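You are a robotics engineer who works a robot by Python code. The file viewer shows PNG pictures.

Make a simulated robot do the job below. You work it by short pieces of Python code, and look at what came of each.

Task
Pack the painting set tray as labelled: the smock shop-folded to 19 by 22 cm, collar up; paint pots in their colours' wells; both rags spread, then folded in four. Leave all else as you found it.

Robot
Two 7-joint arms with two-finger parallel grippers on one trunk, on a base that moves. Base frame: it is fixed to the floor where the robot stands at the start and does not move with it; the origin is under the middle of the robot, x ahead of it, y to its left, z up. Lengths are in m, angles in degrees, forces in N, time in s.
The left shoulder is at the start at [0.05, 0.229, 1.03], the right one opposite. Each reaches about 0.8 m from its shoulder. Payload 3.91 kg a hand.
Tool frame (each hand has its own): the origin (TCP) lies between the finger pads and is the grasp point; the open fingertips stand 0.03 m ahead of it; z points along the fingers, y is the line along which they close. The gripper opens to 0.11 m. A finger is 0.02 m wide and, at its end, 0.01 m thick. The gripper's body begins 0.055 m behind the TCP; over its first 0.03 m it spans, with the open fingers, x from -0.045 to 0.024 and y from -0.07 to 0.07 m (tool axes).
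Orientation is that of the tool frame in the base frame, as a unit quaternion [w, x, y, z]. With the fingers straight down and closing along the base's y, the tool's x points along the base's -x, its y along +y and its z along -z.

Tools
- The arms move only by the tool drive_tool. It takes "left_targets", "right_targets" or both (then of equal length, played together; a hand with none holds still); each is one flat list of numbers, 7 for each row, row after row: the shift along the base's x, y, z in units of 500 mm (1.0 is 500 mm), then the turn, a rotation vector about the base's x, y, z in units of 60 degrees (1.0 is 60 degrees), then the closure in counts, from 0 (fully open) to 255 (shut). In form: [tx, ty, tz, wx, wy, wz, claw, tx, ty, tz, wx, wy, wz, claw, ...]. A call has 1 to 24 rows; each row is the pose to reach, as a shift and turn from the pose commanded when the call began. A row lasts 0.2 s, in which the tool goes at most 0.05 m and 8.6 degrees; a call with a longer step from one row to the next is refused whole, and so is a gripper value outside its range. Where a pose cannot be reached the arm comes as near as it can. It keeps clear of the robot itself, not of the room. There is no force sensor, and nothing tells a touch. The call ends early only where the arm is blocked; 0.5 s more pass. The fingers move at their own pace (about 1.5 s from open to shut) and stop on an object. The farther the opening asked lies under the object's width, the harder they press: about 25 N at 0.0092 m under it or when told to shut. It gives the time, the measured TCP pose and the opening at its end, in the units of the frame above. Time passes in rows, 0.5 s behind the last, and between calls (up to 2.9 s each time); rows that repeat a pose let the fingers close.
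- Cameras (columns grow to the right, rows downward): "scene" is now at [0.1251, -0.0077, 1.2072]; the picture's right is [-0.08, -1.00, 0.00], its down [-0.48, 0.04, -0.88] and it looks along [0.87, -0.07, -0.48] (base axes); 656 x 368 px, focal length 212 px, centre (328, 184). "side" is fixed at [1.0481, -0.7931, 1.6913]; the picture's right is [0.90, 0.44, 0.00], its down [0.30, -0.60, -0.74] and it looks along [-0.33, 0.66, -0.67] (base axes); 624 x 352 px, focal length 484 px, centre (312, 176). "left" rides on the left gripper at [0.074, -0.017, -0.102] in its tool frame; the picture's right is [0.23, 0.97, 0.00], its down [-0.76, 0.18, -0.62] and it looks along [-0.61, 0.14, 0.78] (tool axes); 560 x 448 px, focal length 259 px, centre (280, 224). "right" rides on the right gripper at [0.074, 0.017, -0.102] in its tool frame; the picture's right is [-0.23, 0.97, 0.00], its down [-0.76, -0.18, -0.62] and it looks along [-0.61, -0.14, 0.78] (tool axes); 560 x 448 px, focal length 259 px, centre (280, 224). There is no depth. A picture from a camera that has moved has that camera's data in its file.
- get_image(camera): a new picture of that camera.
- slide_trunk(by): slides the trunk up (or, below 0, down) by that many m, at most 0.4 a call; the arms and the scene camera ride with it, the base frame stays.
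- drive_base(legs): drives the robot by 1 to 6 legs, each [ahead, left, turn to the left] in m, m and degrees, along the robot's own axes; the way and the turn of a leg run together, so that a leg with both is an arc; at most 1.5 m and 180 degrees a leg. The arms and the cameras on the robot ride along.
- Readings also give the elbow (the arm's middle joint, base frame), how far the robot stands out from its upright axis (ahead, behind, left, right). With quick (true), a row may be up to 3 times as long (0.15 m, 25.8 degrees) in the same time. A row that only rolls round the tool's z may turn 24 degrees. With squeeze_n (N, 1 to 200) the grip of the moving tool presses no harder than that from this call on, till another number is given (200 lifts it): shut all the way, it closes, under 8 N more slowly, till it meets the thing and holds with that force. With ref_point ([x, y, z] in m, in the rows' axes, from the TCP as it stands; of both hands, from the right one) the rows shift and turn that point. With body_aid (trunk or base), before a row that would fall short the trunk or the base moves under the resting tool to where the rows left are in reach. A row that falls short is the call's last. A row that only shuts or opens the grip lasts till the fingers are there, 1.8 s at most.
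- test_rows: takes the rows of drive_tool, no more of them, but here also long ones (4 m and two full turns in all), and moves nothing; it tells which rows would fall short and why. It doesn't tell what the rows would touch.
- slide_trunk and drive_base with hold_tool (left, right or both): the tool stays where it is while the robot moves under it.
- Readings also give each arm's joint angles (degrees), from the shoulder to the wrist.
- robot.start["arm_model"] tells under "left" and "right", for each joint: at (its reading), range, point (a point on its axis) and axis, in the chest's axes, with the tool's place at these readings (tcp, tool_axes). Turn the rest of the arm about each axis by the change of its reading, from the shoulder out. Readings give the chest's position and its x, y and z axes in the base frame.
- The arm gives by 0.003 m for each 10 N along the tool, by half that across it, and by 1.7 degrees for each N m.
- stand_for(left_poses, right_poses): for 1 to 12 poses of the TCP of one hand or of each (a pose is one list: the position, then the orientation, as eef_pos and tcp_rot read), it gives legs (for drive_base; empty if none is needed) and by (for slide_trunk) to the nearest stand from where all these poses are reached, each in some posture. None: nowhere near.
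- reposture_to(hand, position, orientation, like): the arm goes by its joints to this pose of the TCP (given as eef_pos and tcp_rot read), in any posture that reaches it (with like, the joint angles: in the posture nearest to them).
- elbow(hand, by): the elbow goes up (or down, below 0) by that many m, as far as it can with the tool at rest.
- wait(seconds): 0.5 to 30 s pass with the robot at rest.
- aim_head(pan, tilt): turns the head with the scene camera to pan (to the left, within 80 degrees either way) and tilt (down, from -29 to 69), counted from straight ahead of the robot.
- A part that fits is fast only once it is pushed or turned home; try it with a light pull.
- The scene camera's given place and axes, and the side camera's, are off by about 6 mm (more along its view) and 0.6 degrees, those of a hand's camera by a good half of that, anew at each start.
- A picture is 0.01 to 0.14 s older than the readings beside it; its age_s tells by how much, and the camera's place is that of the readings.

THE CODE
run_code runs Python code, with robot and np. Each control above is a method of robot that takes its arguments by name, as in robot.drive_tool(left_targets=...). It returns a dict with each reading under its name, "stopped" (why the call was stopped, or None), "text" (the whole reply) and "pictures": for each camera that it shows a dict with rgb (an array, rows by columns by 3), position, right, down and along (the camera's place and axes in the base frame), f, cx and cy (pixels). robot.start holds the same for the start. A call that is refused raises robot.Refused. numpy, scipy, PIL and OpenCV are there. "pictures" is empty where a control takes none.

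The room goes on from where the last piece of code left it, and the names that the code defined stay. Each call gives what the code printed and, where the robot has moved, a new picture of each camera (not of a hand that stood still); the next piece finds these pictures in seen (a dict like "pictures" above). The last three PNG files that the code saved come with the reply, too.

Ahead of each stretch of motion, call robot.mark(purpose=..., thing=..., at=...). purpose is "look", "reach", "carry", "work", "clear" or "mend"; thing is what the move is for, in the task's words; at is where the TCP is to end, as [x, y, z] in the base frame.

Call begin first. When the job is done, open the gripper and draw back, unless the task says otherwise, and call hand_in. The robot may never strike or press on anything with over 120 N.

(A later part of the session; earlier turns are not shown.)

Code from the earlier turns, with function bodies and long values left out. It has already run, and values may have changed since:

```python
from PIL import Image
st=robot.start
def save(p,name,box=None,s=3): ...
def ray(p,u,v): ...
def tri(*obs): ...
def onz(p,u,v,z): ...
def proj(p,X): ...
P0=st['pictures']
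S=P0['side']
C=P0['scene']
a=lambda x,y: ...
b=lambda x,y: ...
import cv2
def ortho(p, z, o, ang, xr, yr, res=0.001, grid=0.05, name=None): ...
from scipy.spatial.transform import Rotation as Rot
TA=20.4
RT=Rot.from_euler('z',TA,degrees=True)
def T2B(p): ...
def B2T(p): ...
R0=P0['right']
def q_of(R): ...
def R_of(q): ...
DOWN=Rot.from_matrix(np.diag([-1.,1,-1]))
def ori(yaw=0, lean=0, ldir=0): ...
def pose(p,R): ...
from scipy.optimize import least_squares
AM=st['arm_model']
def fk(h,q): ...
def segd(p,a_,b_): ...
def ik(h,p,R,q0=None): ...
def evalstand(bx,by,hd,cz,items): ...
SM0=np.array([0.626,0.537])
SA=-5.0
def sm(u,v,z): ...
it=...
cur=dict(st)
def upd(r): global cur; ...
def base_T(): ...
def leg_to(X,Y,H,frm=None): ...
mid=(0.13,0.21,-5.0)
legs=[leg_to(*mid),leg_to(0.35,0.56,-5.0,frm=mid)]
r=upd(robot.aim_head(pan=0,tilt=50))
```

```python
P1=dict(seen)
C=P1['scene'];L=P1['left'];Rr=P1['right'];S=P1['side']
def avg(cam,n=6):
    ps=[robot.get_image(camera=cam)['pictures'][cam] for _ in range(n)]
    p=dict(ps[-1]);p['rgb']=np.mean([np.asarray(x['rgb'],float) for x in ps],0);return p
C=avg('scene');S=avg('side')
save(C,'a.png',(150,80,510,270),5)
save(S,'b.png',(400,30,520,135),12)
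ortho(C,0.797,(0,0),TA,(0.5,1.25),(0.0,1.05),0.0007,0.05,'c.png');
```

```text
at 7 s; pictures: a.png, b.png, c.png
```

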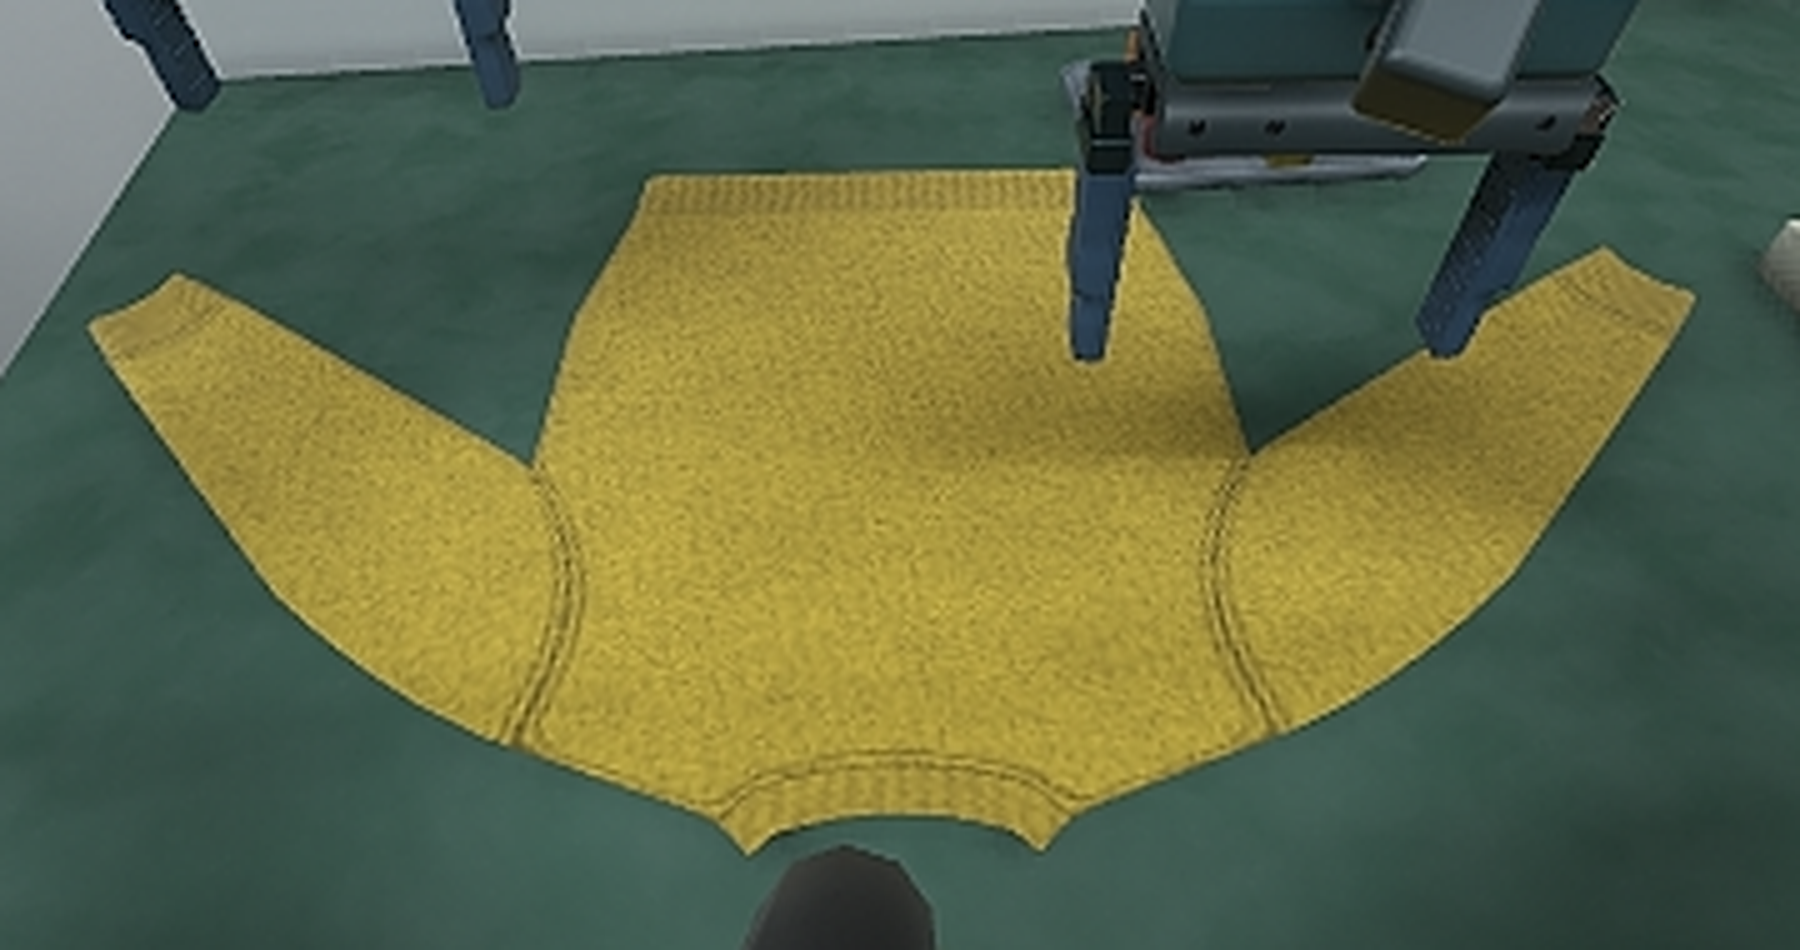

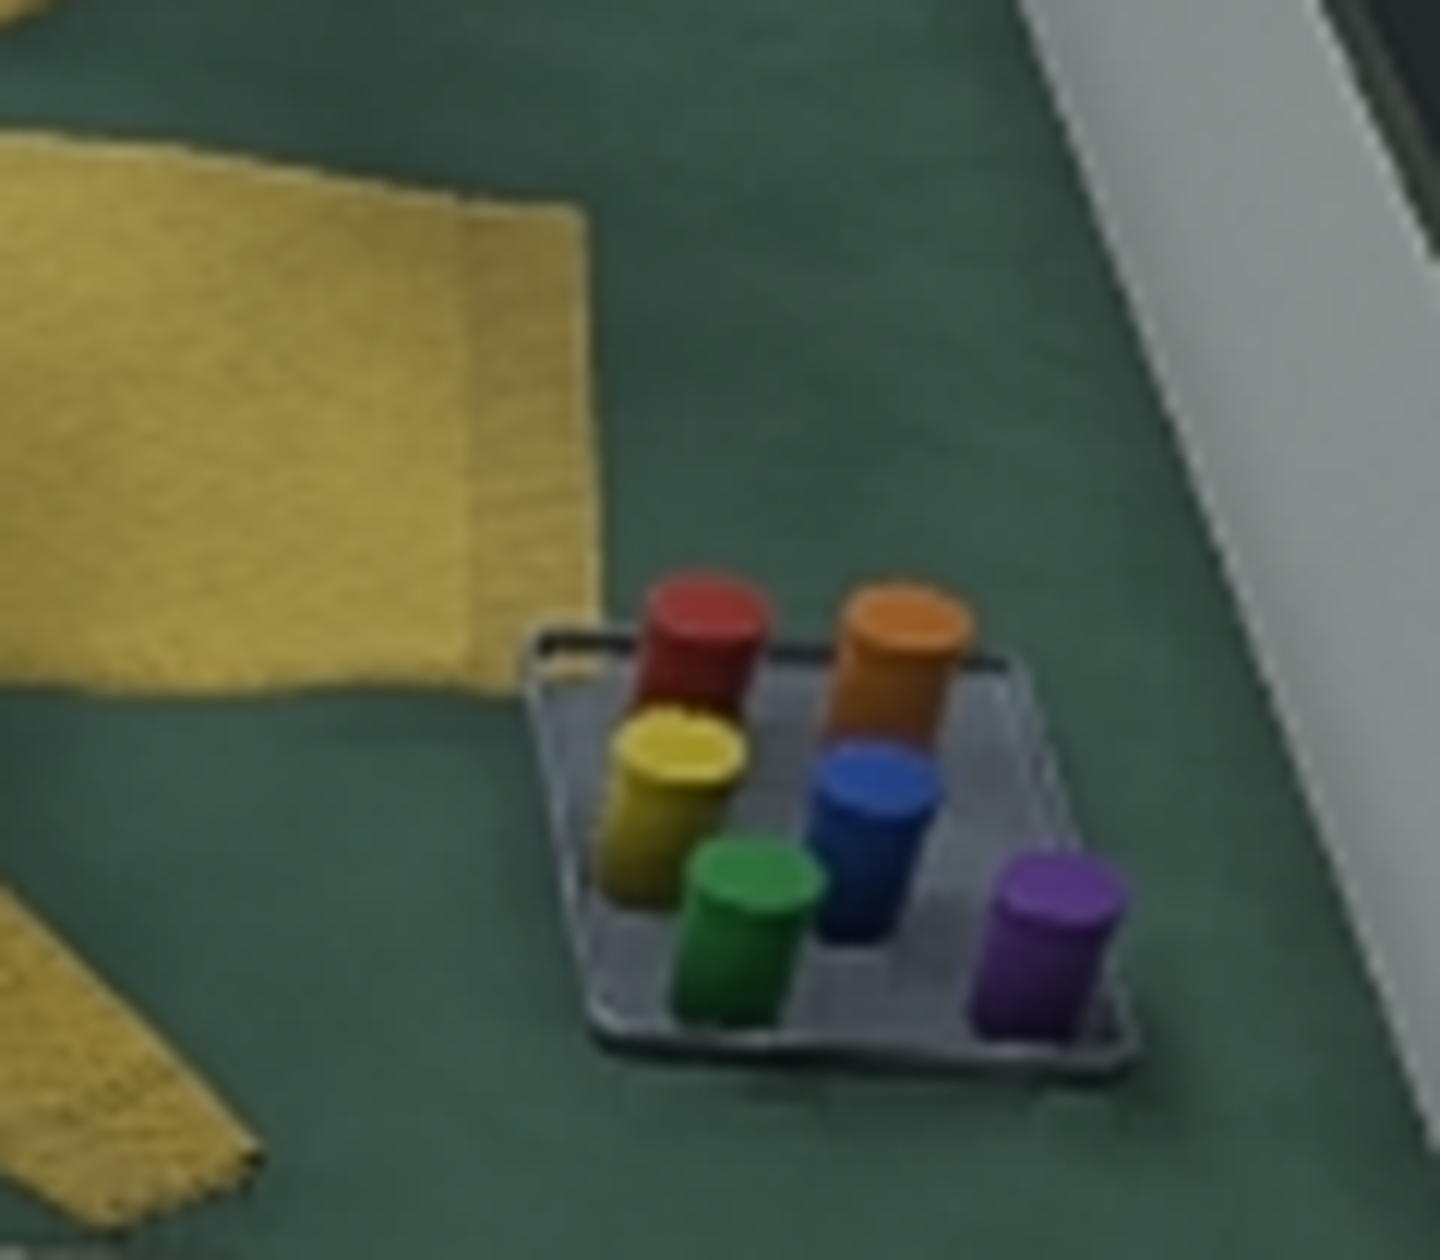

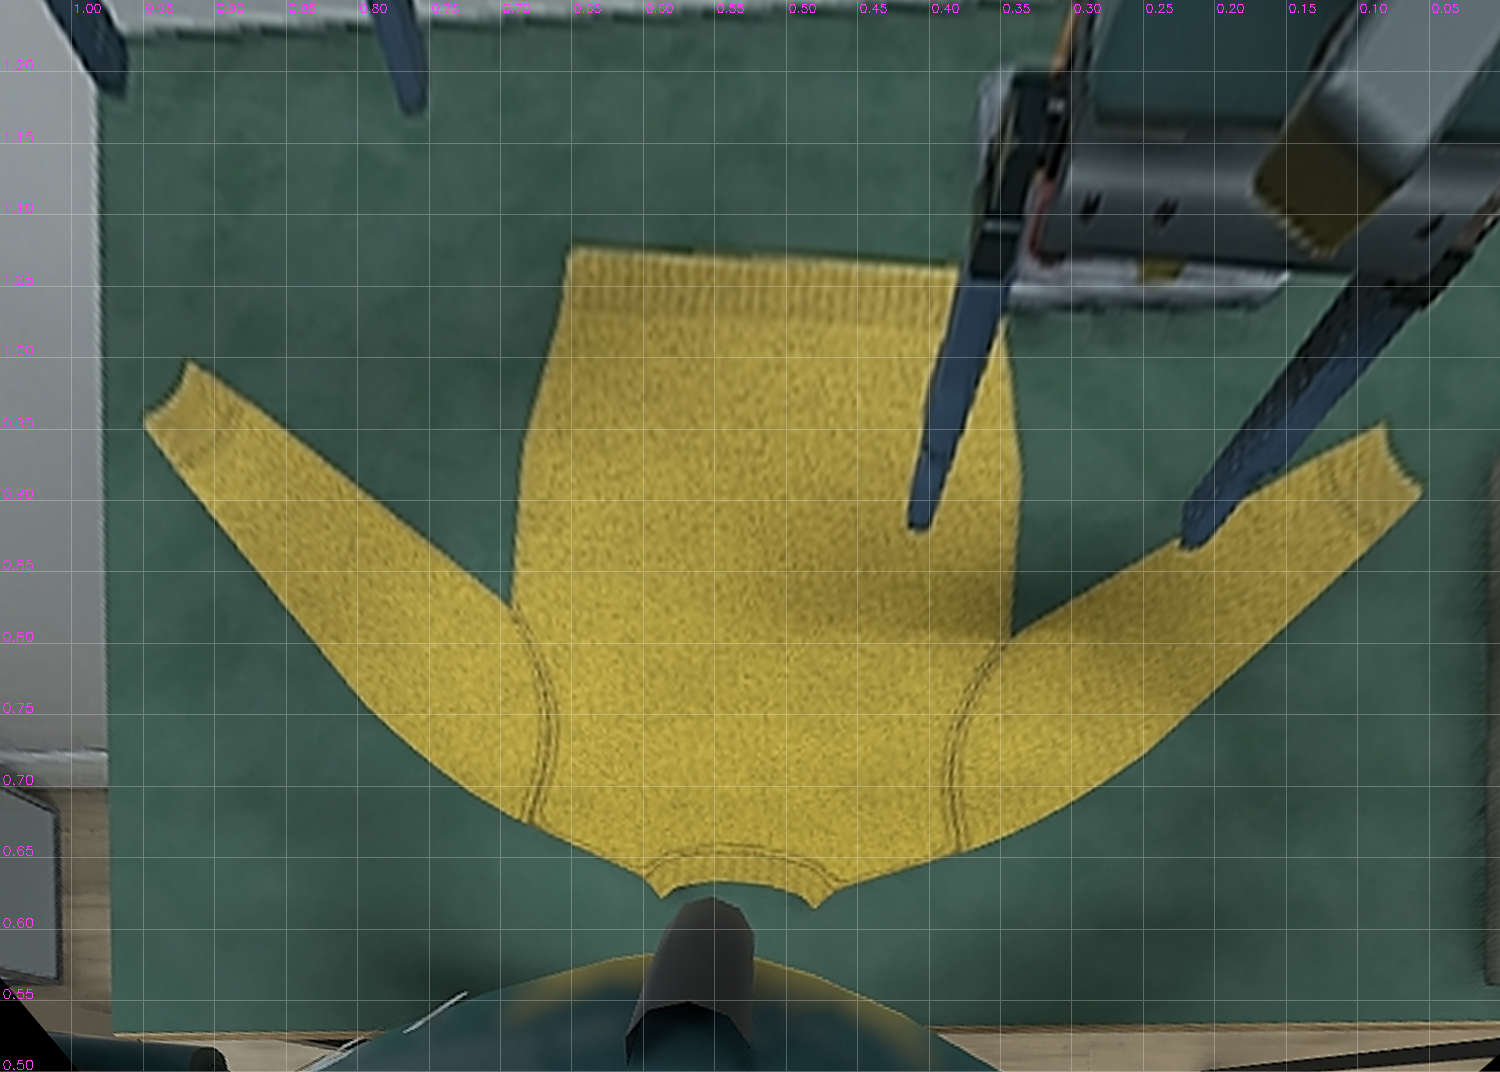

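```python
def crop_grid(p,name,box,s):
    im=cv2.resize(np.asarray(p['rgb']).astype(np.uint8)[box[1]:box[3],box[0]:box[2]],None,fx=s,fy=s,interpolation=cv2.INTER_CUBIC)
    Image.fromarray(im).save(name)
L=avg('left',4);Rr=avg('right',4)
P1=dict(scene=C,side=S,left=L,right=Rr); R1=dict(cur)
save(L,'a.png',(0,0,560,300),3);save(Rr,'b.png',(0,0,560,400),3)
save(C,'c.png',(130,0,490,170),5)
```

```text
at 7 s; pictures: a.png, b.png, c.png
```

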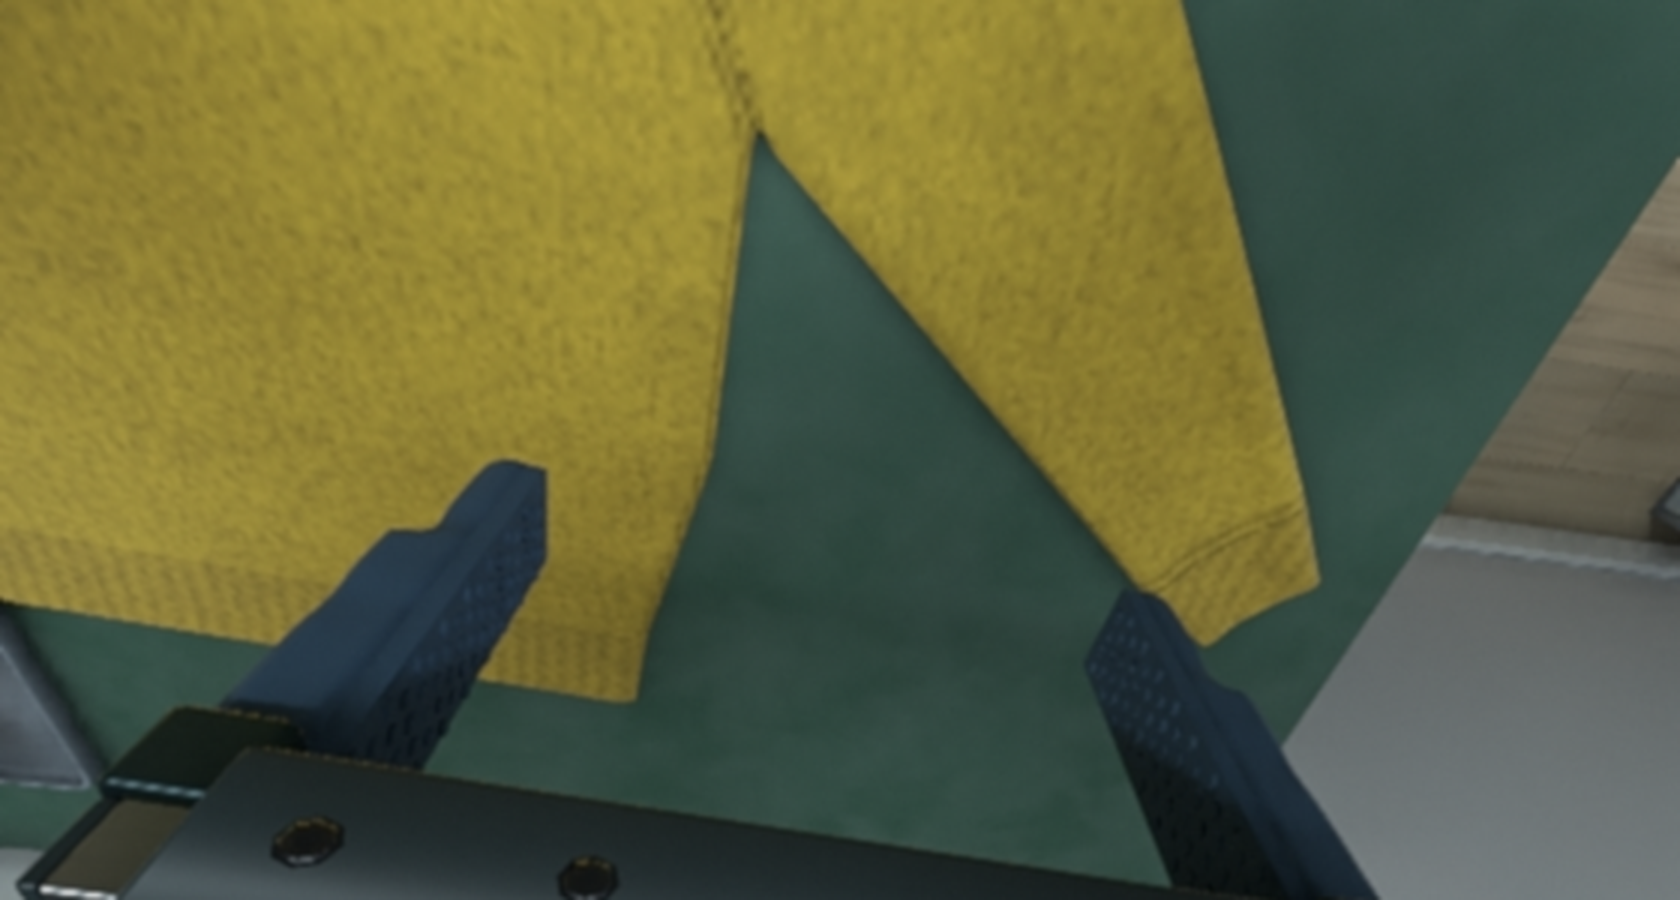

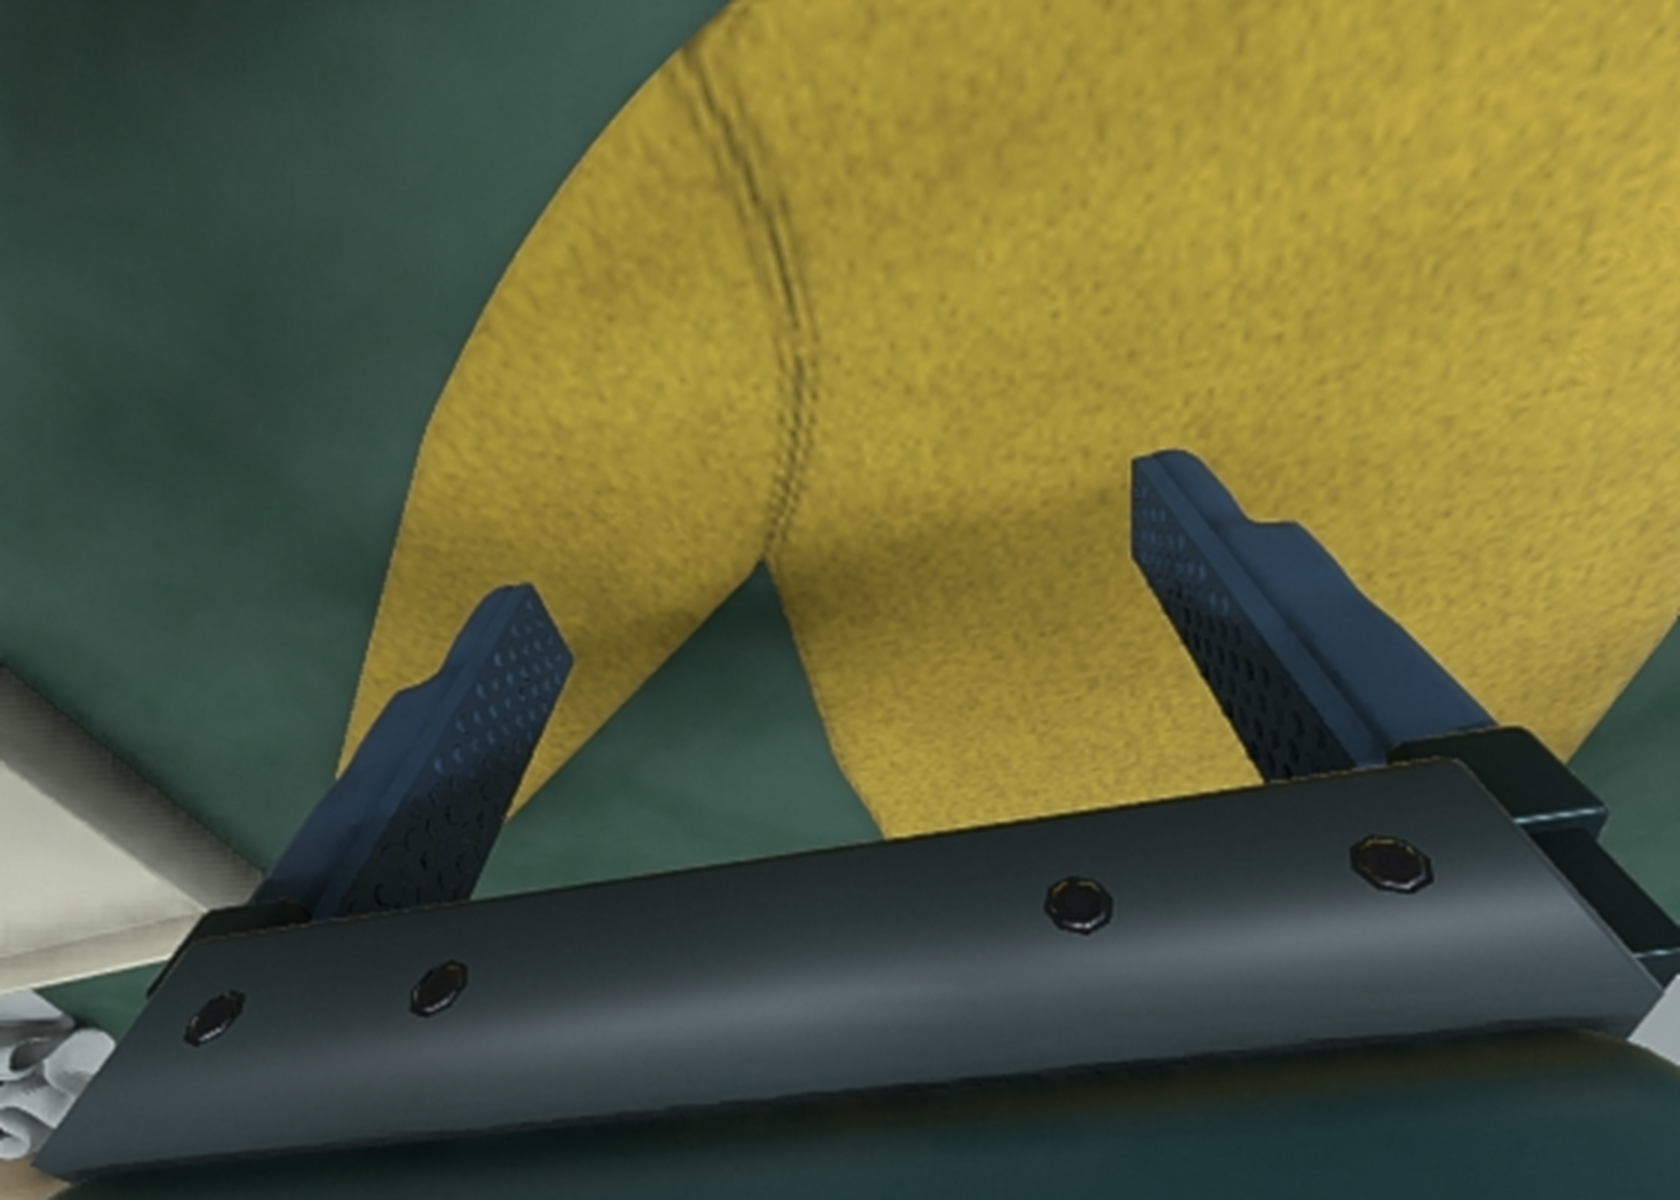

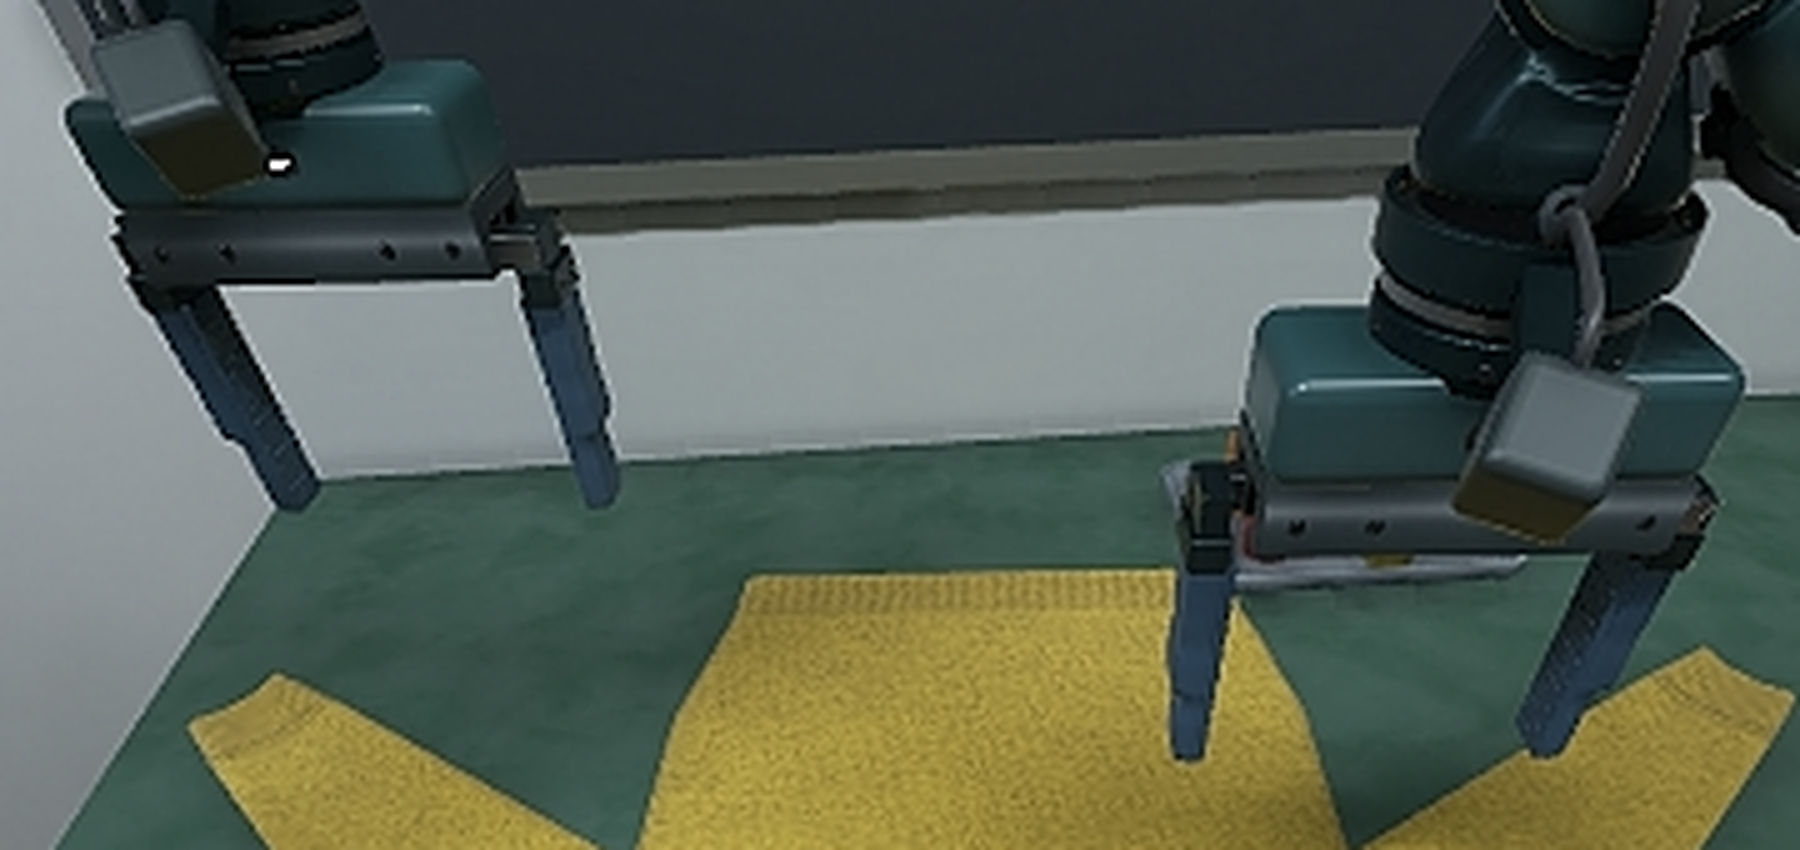

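```python
CORR={k:np.zeros(6) for k in ('scene','side','left','right')}
def corr(p,x):
    M=np.array([p['right'],p['down'],p['along']]).T
    M2=M@Rot.from_rotvec(x[:3]).as_matrix();q=dict(p)
    q['right'],q['down'],q['along']=M2.T;q['position']=np.array(p['position'])+M@x[3:];return q
def toolpt(r,h,v): return np.array(r[h+'_eef_pos'])+R_of(r[h+'_tcp_rot']).apply(v)
sc=lambda x,y:('scene',P1['scene'],150+x/5,80+y/5)
sc2=lambda x,y:('scene',P1['scene'],130+x/5,y/5)
s0=lambda x,y:('scene',P0['scene'],x/4,120+y/4)
sd=lambda x,y:('side',P0['side'],250+x/4,y/4)
lf=lambda x,y:('left',P1['left'],x/3,y/3)
rt=lambda x,y:('right',P1['right'],x/3,y/3)
FE={ # name:(plane group, obs)
'lco':('c',[sc(88,326),lf(1320,582),sd(665,54)]),
'lci':('c',[sc(177,272),lf(1206,647),sd(699,68)]),
'lap':('c',[sc(533,466),lf(760,133),sd(552,160)]),
'lh':('c',[sc(648,177),lf(636,703),sd(795,189)]),
'cl':('c',[sc(749,856),sd(343,196)]),
'cr':('c',[sc(1044,852),sd(324,251)]),
'rap':('c',[sc(1252,455),rt(764,562),sd(527,342),s0(385,461)]),
'rci':('c',[sc(1606,246),sd(688,506),s0(778,291)]),
'rco':('c',[sc(1696,294),sd(637,529),s0(812,310)]),
'rsh':('c',[sc(1278,735),rt(690,40),sd(358,310)]),
'tnl':('t',[sd(204,517),s0(876,517),('left',P0['left'],291,121),('scene',P1['scene'],641.5,251)]),
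'tfl':('t',[sd(679,545),s0(870,258),('scene',P1['scene'],507,124.5)]),
'tfr':('t',[sd(730,1060),s0(1328,166)]),
}
KN=[(lf(546,515),toolpt(R1,'left',(0,-.055,.03)),1),(lf(1106,626),toolpt(R1,'left',(0,.055,.03)),1),
    (rt(551,622),toolpt(R1,'right',(0,-.055,.03)),1),(rt(1132,508),toolpt(R1,'right',(0,.055,.03)),1),
    (sc2(297,500),toolpt(R1,'left',(0,.06,.03)),.4),(sc2(600,497),toolpt(R1,'left',(0,-.06,.03)),.4),
    (sc2(1188,752),toolpt(R1,'right',(0,.06,.03)),.35),(sc2(1548,745),toolpt(R1,'right',(0,-.06,.03)),.35),
    (sd(150,420),toolpt(st,'left',(0,-.06,.03)),.5),(sd(232,335),toolpt(st,'left',(0,.06,.03)),.5)]
cams=['scene','side','left','right']
def bundle(FE,KN):
    names=list(FE);groups=sorted({FE[n][0] for n in names})
    x0=np.r_[np.zeros(24),[0.8]*len(groups),np.concatenate([onz(*FE[n][1][0][1:],0.8)[:2] for n in names])]
    def f(x):
        cs={c:x[6*i:6*i+6] for i,c in enumerate(cams)};res=[]
        for c in cams:
            k=1 if c in('scene','side') else 0.6
            res+=list(cs[c][:3]/np.radians(0.45*k))+list(cs[c][3:]/(np.array([.004,.004,.008])*k))
        for j,n in enumerate(names):
            X=np.r_[x[24+len(groups)+2*j:26+len(groups)+2*j],x[24+groups.index(FE[n][0])]]
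            for c,p,u,v in FE[n][1]: res+=list((proj(corr(p,cs[c]),X)-(u,v))/(0.7 if c in('scene','side') else 1.8))
        for (c,p,u,v),X,w in KN: res+=list((proj(corr(p,cs[c]),X)-(u,v))*w)
        return np.array(res)
    r=least_squares(f,x0,x_scale=0.01);x=r.x
    cov=np.linalg.inv(r.jac.T@r.jac)
    print('rms',np.sqrt(np.mean(r.fun[24:]**2)),{g:(round(x[24+i],4),round(np.sqrt(cov[24+i,24+i]),4)) for i,g in enumerate(groups)})
    for i,c in enumerate(cams): CORR[c]=x[6*i:6*i+6];print(c,np.degrees(CORR[c][:3]),CORR[c][3:])
    out={n:B2T(np.r_[x[24+len(groups)+2*j:26+len(groups)+2*j],x[24+groups.index(FE[n][0])]]) for j,n in enumerate(names)}
    print(np.round(r.fun[24:],1))
    return out
PT=bundle(FE,KN)
for k,v in PT.items(): print(k,v)
```

```text
rms 0.6838808631247475 {'c': (np.float64(0.8023), np.float64(0.0018)), 't': (np.float64(0.8287), np.float64(0.0018))}
scene [-0.8909 -0.6125  0.6165] [ 0.0021 -0.005   0.0059]
side [ 0.0188 -0.0564 -0.113 ] [ 0.0024  0.0019 -0.0073]
left [ 0.1489 -0.1158  0.0152] [ 0.0008 -0.0029  0.001 ]
right [ 0.1364  0.1737 -0.0534] [ 0.0021 -0.0031  0.0059]
[ 0.  -0.3  0.2  0.2 -0.5  0.4 -0.1  1.   0.1 -0.1  1.1  0.7 -1.  -1.9 -1.  -0.9 -0.3 -1.2 -0.7 -0.4 -0.9 -0.4  0.1 -0.4 -0.1 -0.5 -1.1  0.1  0.
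 -0.2 -0.4 -0.2  1.2 -1.6  0.8 -0.3 -1.1 -1.1 -0.2  0.  -1.4  2.   0.8  1.6  0.9  1.2 -0.8  1.   0.   0.3  0.7 -0.3  0.5 -0.6  0.3 -0.3 -0.2 -0.6
  0.7  0.   0.2  0.8  0.1  1.1  0.1  0.7  0.2 -0.  -0.6  0.1  0.5 -0.2  0.  -0.   0.1  0.   0.6 -0.2 -0.1 -0.   0.3  0.4 -0.4 -0.5  0.4  0.2  0.3
  0.1  0.9 -0.8  0.3 -0.6  0.8  0.4  0.4  0.3]
lco [0.947  0.9449 0.8023]
lci [0.9861 0.9114 0.8023]
lap [0.8233 0.6933 0.8023]
lh [1.0577 0.6527 0.8023]
cl [0.6202 0.5892 0.8023]
cr [0.6117 0.4836 0.8023]
rap [0.7961 0.3495 0.8023]
rci [0.9233 0.1145 0.8023]
rco [0.8814 0.0855 0.8023]
rsh [0.6498 0.3852 0.8023]
tnl [0.5581 0.032  0.8287]
tfl [0.9065 0.0349 0.8287]
tfr [ 0.9063 -0.4325  0.8287]
at 7 s; pictures: none, as the robot has not moved
```

```python
from scipy.interpolate import PchipInterpolator
SM0=np.array([0.616,0.5364]);SA=-4.5
H=('left','right')
CMD={}
def sync(hs=H,keepw=True):
    for h in hs:
        w=CMD[h][2] if (h in CMD and keepw) else cur[h+'_grip_width']
        CMD[h]=[np.array(cur[h+'_eef_pos']),R_of(cur[h+'_tcp_rot']),w]
sync()
def tipT(h,cmd=False):
    p,R=(CMD[h][0],CMD[h][1]) if cmd else (np.array(cur[h+'_eef_pos']),R_of(cur[h+'_tcp_rot']))
    return B2T(p+R.apply([0,0,.03]))
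def claw(w): return float(np.clip(255*(1-w/0.11),0,255))
def build(h,keys,n):
    # keys: (row, tip in table frame or None, R or None, width or None); smooth through them
    p0,R0_,w0=CMD[h];ts=[0];ps=[p0+R0_.apply([0,0,.03])];Rs=[R0_];ws=[w0]
    for t,p,R,w in keys:
        ts.append(t);ps.append(ps[-1] if p is None else T2B(p));Rs.append(Rs[-1] if R is None else R);ws.append(ws[-1] if w is None else w)
    if ts[-1]<n: ts.append(n);ps.append(ps[-1]);Rs.append(Rs[-1]);ws.append(ws[-1])
    tt=np.arange(1,n+1);Rm=Rs[len(Rs)//2]
    rv=np.array([(R*Rm.inv()).as_rotvec() for R in Rs])
    Pp=PchipInterpolator(ts,np.array(ps))(tt);RV=PchipInterpolator(ts,rv)(tt);W=np.interp(tt,ts,ws)
    out=[]
    for i in range(n):
        R=Rot.from_rotvec(RV[i])*Rm;out.append((Pp[i]-R.apply([0,0,.03]),R,float(W[i])))
    return out
def flat(h,seq,start=None):
    p0,R0_=(CMD[h][0],CMD[h][1]) if start is None else start[:2];o=[]
    for p,R,w in seq: o+=list((p-p0)/0.5)+list(np.degrees((R*R0_.inv()).as_rotvec())/60)+[claw(w)]
    return [float(x) for x in o]
def steps(h,seq):
    pr=[CMD[h]]+list(seq)
    return max(np.linalg.norm(b_[0]-a_[0]) for a_,b_ in zip(pr,pr[1:])),max(np.degrees((b_[1]*a_[1].inv()).magnitude()) for a_,b_ in zip(pr,pr[1:]))
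def status():
    for h in H:
        e=np.array(cur[h+'_eef_pos'])-CMD[h][0];ea=np.degrees((R_of(cur[h+'_tcp_rot'])*CMD[h][1].inv()).magnitude())
        print(h,'tip',tipT(h),'err',B2T(e),'%.1f'%ea,'w',cur[h+'_grip_width'],cur[h+'_joint angles'],'elb z',cur[h+'_elbow'][2])
def go(left=None,right=None,test=False,quiet=False,**kw):
    K={h:k for h,k in (('left',left),('right',right)) if k}
    n=max(k[-1][0] for k in K.values());SQ={h:build(h,k,n) for h,k in K.items()}
    for h in SQ:
        s=steps(h,SQ[h])
        if test or s[0]>0.0495 or s[1]>8.5: print(h,'max step %.3f %.1f'%s)
        if not test and not kw.get('quick') and (s[0]>0.0495 or s[1]>8.5): raise ValueError('step too long')
    if test:
        idx=list(range(n)) if n<=24 else sorted(set(np.linspace(0,n-1,24).round().astype(int)))
        r=robot.test_rows(**{h+'_targets':flat(h,[SQ[h][i] for i in idx]) for h in SQ});print(r['text']);return r
    for i in range(0,n,24):
        r=upd(robot.drive_tool(**{h+'_targets':flat(h,SQ[h][i:i+24]) for h in SQ},**kw))
        for h in SQ: CMD[h]=list(SQ[h][i:i+24][-1])
        if r.get('stopped'):
            print(r['text']);sync(list(SQ));break
    if not quiet: status()
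    return r
def tcpB(p,R): return [float(x) for x in T2B(p)-R.apply([0,0,.03])]
def hv(a): return np.array([np.cos(np.radians(a)),np.sin(np.radians(a)),0.])
Z=np.array([0,0,1.])
cL=(PT['lco']+PT['lci'])/2;cR=(PT['rco']+PT['rci'])/2
dL,dR=49.4,-55.3
W0=0.038
gL=cL+hv(dL)*(-0.026+W0/2);gR=cR+hv(dR)*(-0.026+W0/2)
gL[2]=gR[2]=0.822
RL=ori(dL-90);RR_=ori(dR+90)
kl=[(6,(gL*0.75+tipT('left')*0.25)*[1,1,0]+Z*0.90,None,None),(10,gL,RL,W0)]
kl[0]=(6,kl[0][1],ori(-5+(dL-85)*0.75),W0+0.01)
kr=[(7,(gR*0.8+tipT('right')*0.2)*[1,1,0]+Z*0.895,ori(-5+(dR+95)*0.8),W0+0.01),(11,gR,RR_,W0)]
r=go(kl,kr,test=True)
```

```text
left max step 0.034 5.7
right max step 0.050 5.9
right hand would fall short: row 6, 7, 8, 9, 10, 11 (row 6: joint 7 at its end (1 is at the shoulder); short by 0.024 m and 3.0 degrees; another posture of the arm reaches the last pose; with body_aid the robot looks for a place from which the rows are in reach)
at 7 s; pictures: scene, side
```

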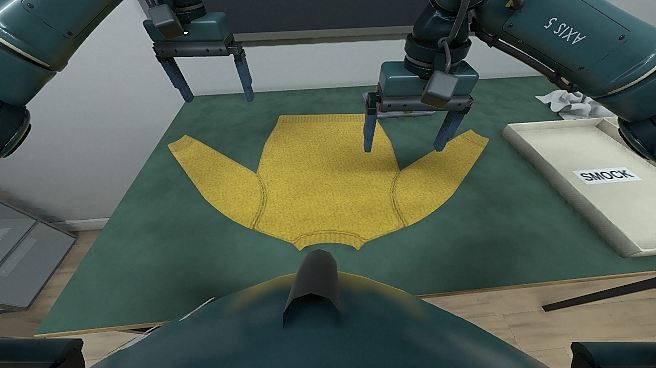

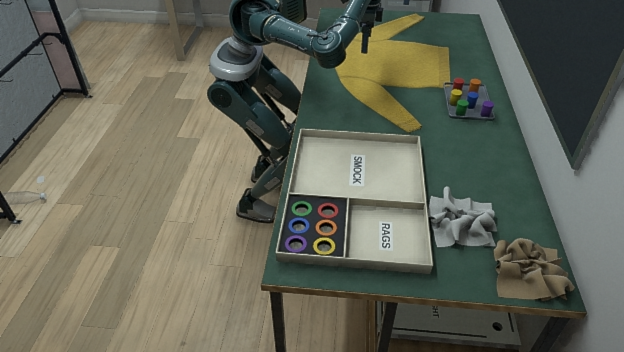

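```python
def uv(p):
    d=np.array(p[:2])-SM0;c,s=np.cos(np.radians(SA)),np.sin(np.radians(SA));return np.array([c*d[0]+s*d[1],-s*d[0]+c*d[1]])
for k in PT: print(k,uv(PT[k]))
mL=PT['lco']+0.019*hv(-40.6)-0.022*hv(49.4);mR=PT['rco']+0.019*hv(34.7)-0.022*hv(-55.3)
yL,yR=-9,-2
oL,oR=hv(90+yL),hv(-90+yR)
gL=mL+oL*W0/2;gR=mR+oR*W0/2;gL[2]=gR[2]=0.822
RL=ori(yL);RR_=ori(yR)
kl=[(7,(gL*0.85+tipT('left')*0.15)*[1,1,0]+Z*0.885,RL,W0),(11,gL,RL,W0)]
kr=[(8,(gR*0.88+tipT('right')*0.12)*[1,1,0]+Z*0.875,RR_,W0),(11,gR,RR_,W0)]
r=go(kl,kr,test=True)
if 'fall short' not in r['text']:
    robot.mark(purpose='reach',thing='smock cuffs',at=tcpB(gL,RL))
    go(kl,kr)
```

```text
lco [0.298  0.4333]
lci [0.3395 0.4029]
lap [0.1944 0.1727]
lh [0.4312 0.1506]
cl [0.    0.053]
cr [-0.0001 -0.053 ]
rap [ 0.1942 -0.1722]
rci [ 0.3394 -0.3965]
rco [ 0.3    -0.4287]
rsh [ 0.0456 -0.1481]
tnl [-0.0182 -0.5074]
tfl [ 0.3289 -0.4771]
tfr [ 0.3654 -0.9432]
left max step 0.038 1.0
right max step 0.052 0.6
every row is in reach
right max step 0.052 0.6
Traceback (most recent call last):
  File "code11", line 15, in <module>
    go(kl,kr)
    ~~^^^^^^^
  File "code10", line 45, in go
    if not test and not kw.get('quick') and (s[0]>0.0495 or s[1]>8.5): raise ValueError('step too long')
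                                                                       ^^^^^^^^^^^^^^^^^^^^^^^^^^^^^^^^^
ValueError: step too long
at 7 s; pictures: scene, side
```

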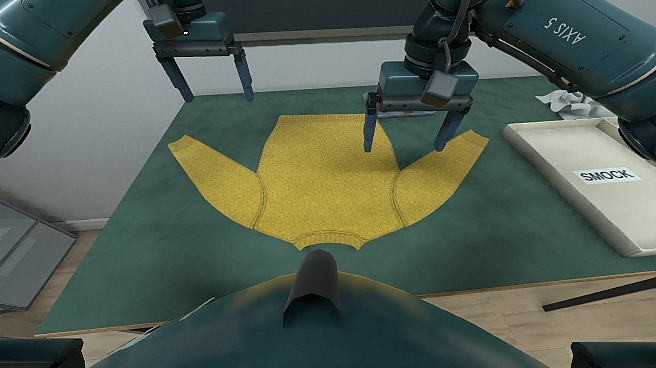

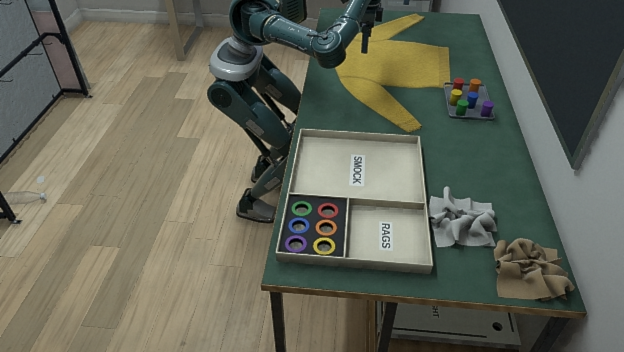

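```python
from scipy.interpolate import CubicHermiteSpline
def herm(ts,Y,tt):
    d=PchipInterpolator(ts,Y).derivative()(ts);d[0]*=0.4;d[-1]*=0.25
    return CubicHermiteSpline(ts,Y,d)(tt)
def build(h,keys,n,N=None):
    N=N or n
    p0,R0_,w0=CMD[h];ts=[0];ps=[p0+R0_.apply([0,0,.03])];Rs=[R0_];ws=[w0]
    for t,p,R,w in keys:
        ts.append(t);ps.append(ps[-1] if p is None else T2B(p));Rs.append(Rs[-1] if R is None else R);ws.append(ws[-1] if w is None else w)
    if ts[-1]<n: ts.append(n);ps.append(ps[-1]);Rs.append(Rs[-1]);ws.append(ws[-1])
    tt=np.arange(1,N+1)*n/N;Rm=Rot.from_quat([R.as_quat() for R in Rs]).mean()
    rv=np.array([(R*Rm.inv()).as_rotvec() for R in Rs])
    Pp=herm(ts,np.array(ps),tt);RV=herm(ts,rv,tt);W=np.interp(tt,ts,ws)
    out=[]
    for i in range(N):
        R=Rot.from_rotvec(RV[i])*Rm;out.append((Pp[i]-R.apply([0,0,.03]),R,float(W[i])))
    return out
def go(left=None,right=None,test=False,quiet=False,check=False,**kw):
    K={h:k for h,k in (('left',left),('right',right)) if k}
    n0=max(k[-1][0] for k in K.values());n=int(np.ceil(n0))
    while True:
        SQ={h:build(h,k,n0,n) for h,k in K.items()}
        s=np.max([steps(h,SQ[h]) for h in SQ],0)
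        if s[0]<=0.049 and s[1]<=8.4: break
        n+=1
    if test or check:
        idx=list(range(n)) if n<=24 else sorted(set(np.linspace(0,n-1,24).round().astype(int)))
        r=robot.test_rows(**{h+'_targets':flat(h,[SQ[h][i] for i in idx]) for h in SQ})
        bad='every row is in reach' not in r['text']
        if test or bad: print('rows',n,r['text'])
        if test: return not bad
        if bad: raise ValueError('out of reach; nothing moved')
    for i in range(0,n,24):
        r=upd(robot.drive_tool(**{h+'_targets':flat(h,SQ[h][i:i+24]) for h in SQ},**kw))
        for h in SQ: CMD[h]=list(SQ[h][i:i+24][-1])
        if r.get('stopped'):
            print(r['text']);sync(list(SQ));raise RuntimeError('stopped')
    if not quiet: print('rows',n);status()
    return r
r=go(kl,kr)
def pic(cam,n=1): return corr(avg(cam,n),CORR[cam])
def mark_pts(p,pts,name,box=None,s=3):
    box=box or (0,0,p['rgb'].shape[1],p['rgb'].shape[0])
    im=Image.fromarray(np.asarray(p['rgb']).astype(np.uint8)).crop(box);im=np.array(im.resize((int(im.width*s),int(im.height*s)),Image.LANCZOS))
    for X in pts:
        u,v=proj(p,T2B(X));cv2.drawMarker(im,(int((u-box[0])*s),int((v-box[1])*s)),(255,0,0),cv2.MARKER_CROSS,12,1)
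    Image.fromarray(im).save(name)
L2=pic('left',3);R2=pic('right',3)
mark_pts(L2,[PT['lco'],PT['lci'],mL],'a.png',(130,50,430,300),4);mark_pts(R2,[PT['rco'],PT['rci'],mR],'b.png',(130,50,430,300),4)
```

```text
rows 11
left tip [0.9495 0.9353 0.8215] err [-0.0005  0.0007 -0.0005] 0.3 w 0.0375 [89.1, 49.4, -85.5, 57.9, 87.6, -93.1, 4.5] elb z 1.0269
right tip [0.883  0.0955 0.8223] err [-0.0009  0.0001  0.0003] 0.0 w 0.0382 [89.7, 48.4, -86.6, 58.4, -91.9, 92.7, -172.8] elb z 1.0292
at 10 s; pictures: scene, right, left, side, a.png, b.png
```

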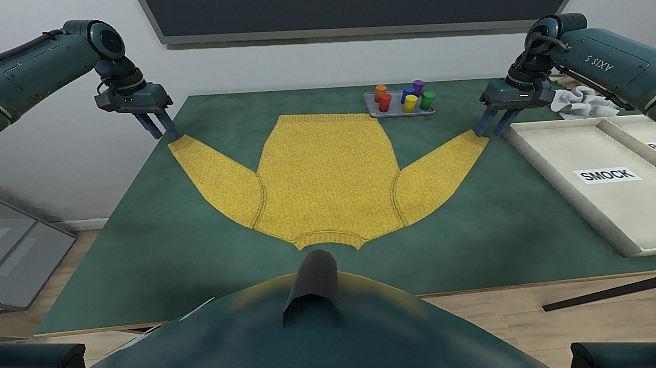

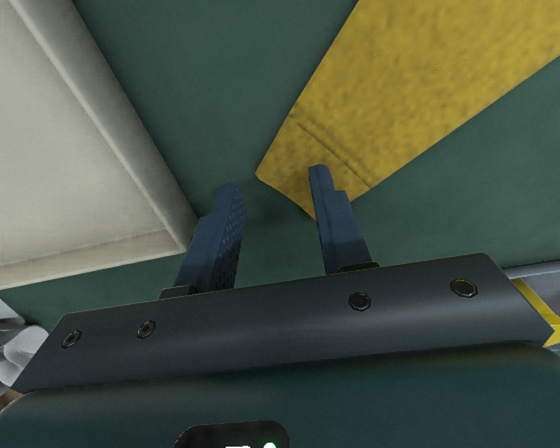

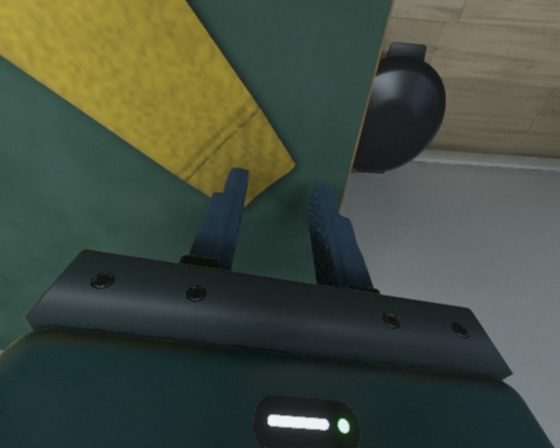

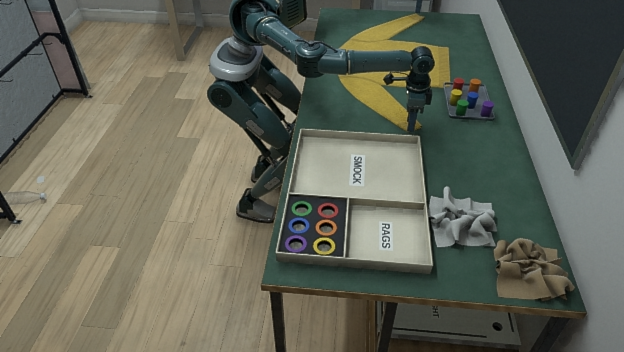

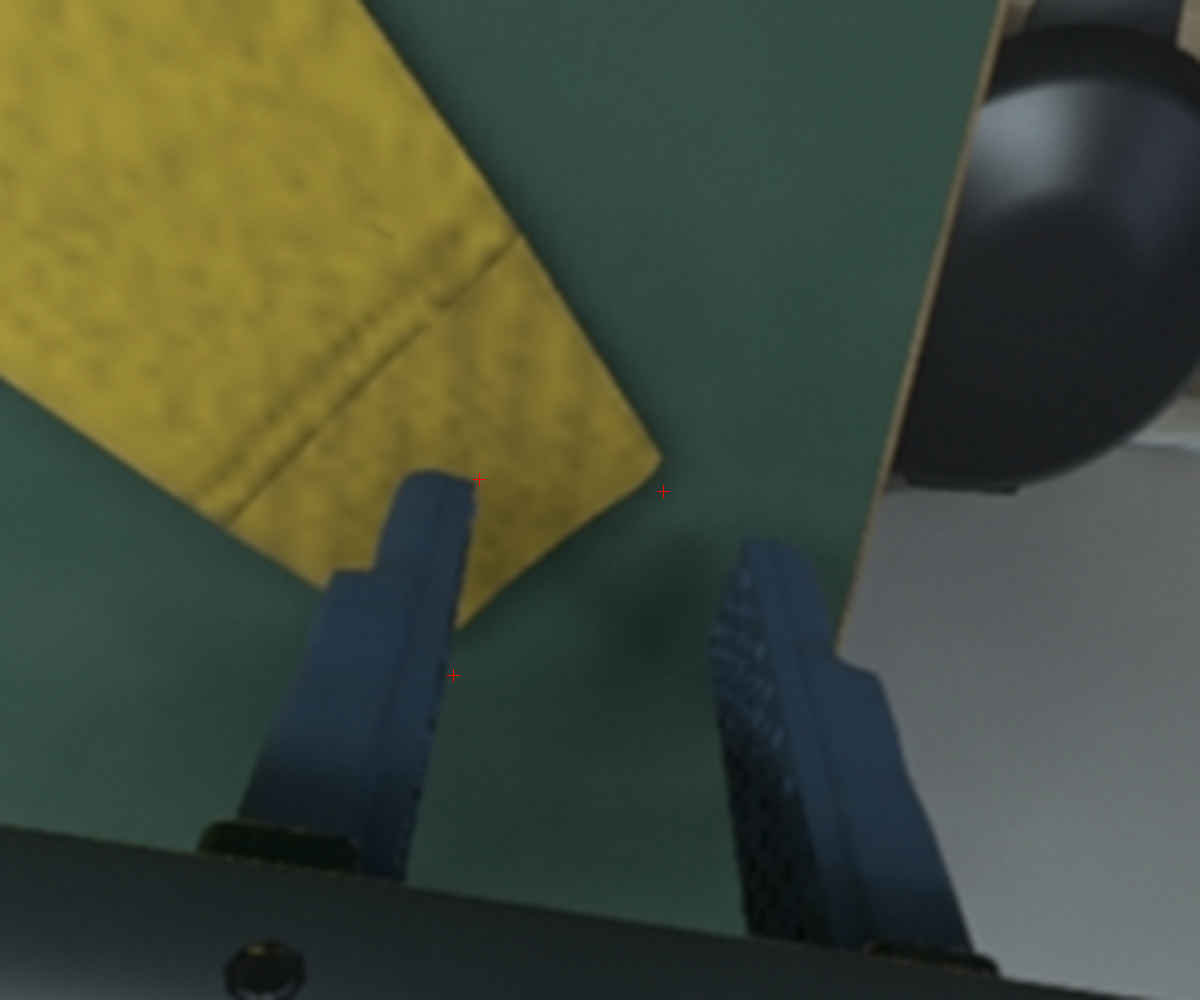

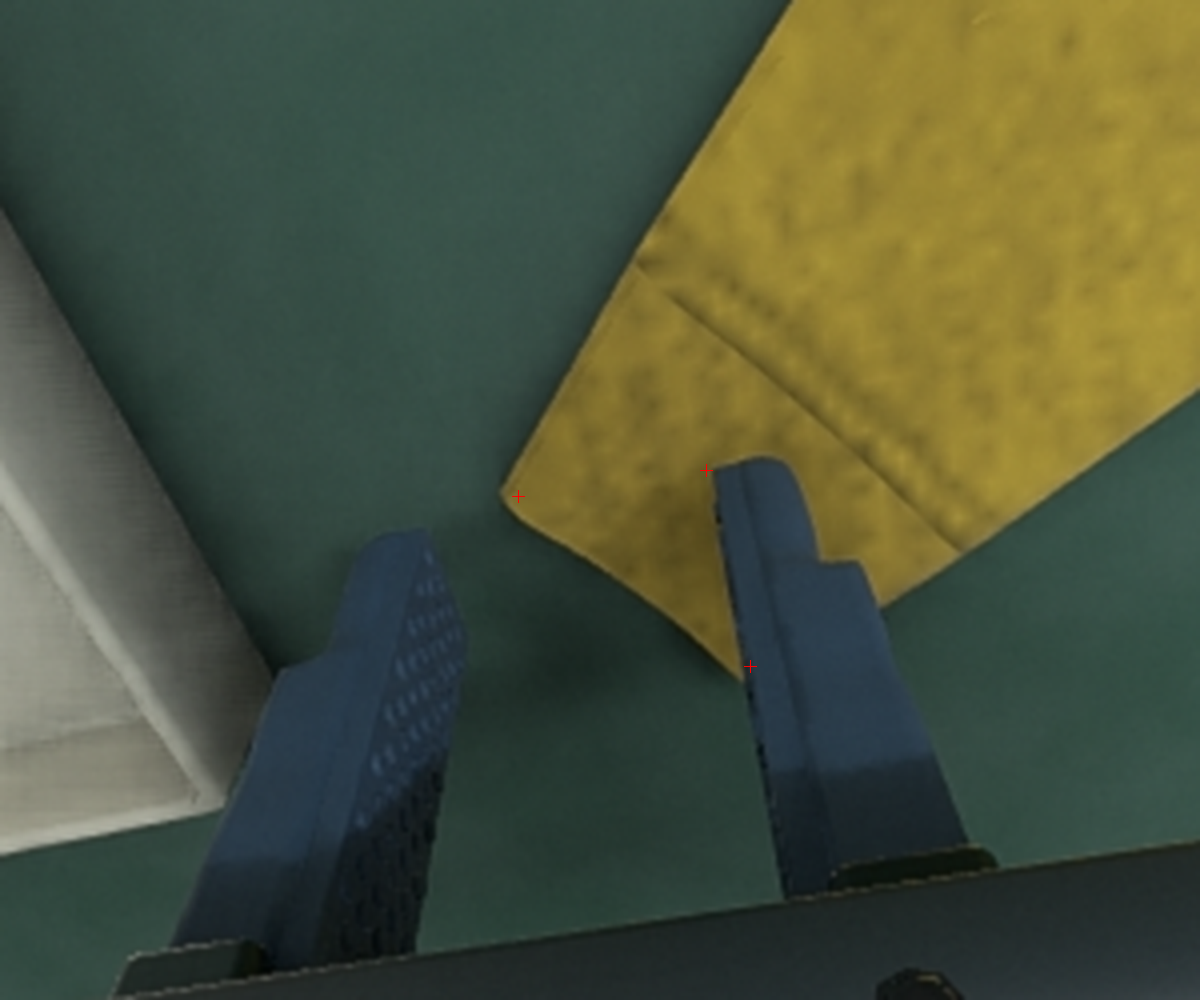

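```python
C2=pic('scene',6);S2=pic('side',2)
gL=gL+[-0.004,0,0];mL=mL+[-0.003,0,0]
gL[2]=gR[2]=0.796
r=go([(3,gL,None,None)],[(3,gR,None,None)])
L3=pic('left',3);R3=pic('right',3)
save(L3,'a.png',(130,50,430,300),4);save(R3,'b.png',(130,50,430,300),4)
```

```text
rows 3
left tip [0.9464 0.9342 0.7998] err [ 0.0002 -0.0003  0.0038] 0.4 w 0.0375 [86.3, 50.1, -85.2, 59.3, 87.2, -90.4, 5.2] elb z 1.0169
right tip [0.8831 0.0952 0.8052] err [-0.0009 -0.0003  0.0092] 0.7 w 0.038 [87.6, 48.4, -86.5, 58.1, -92.0, 90.3, -172.6] elb z 1.0218
at 11 s; pictures: scene, right, left, side, a.png, b.png
```

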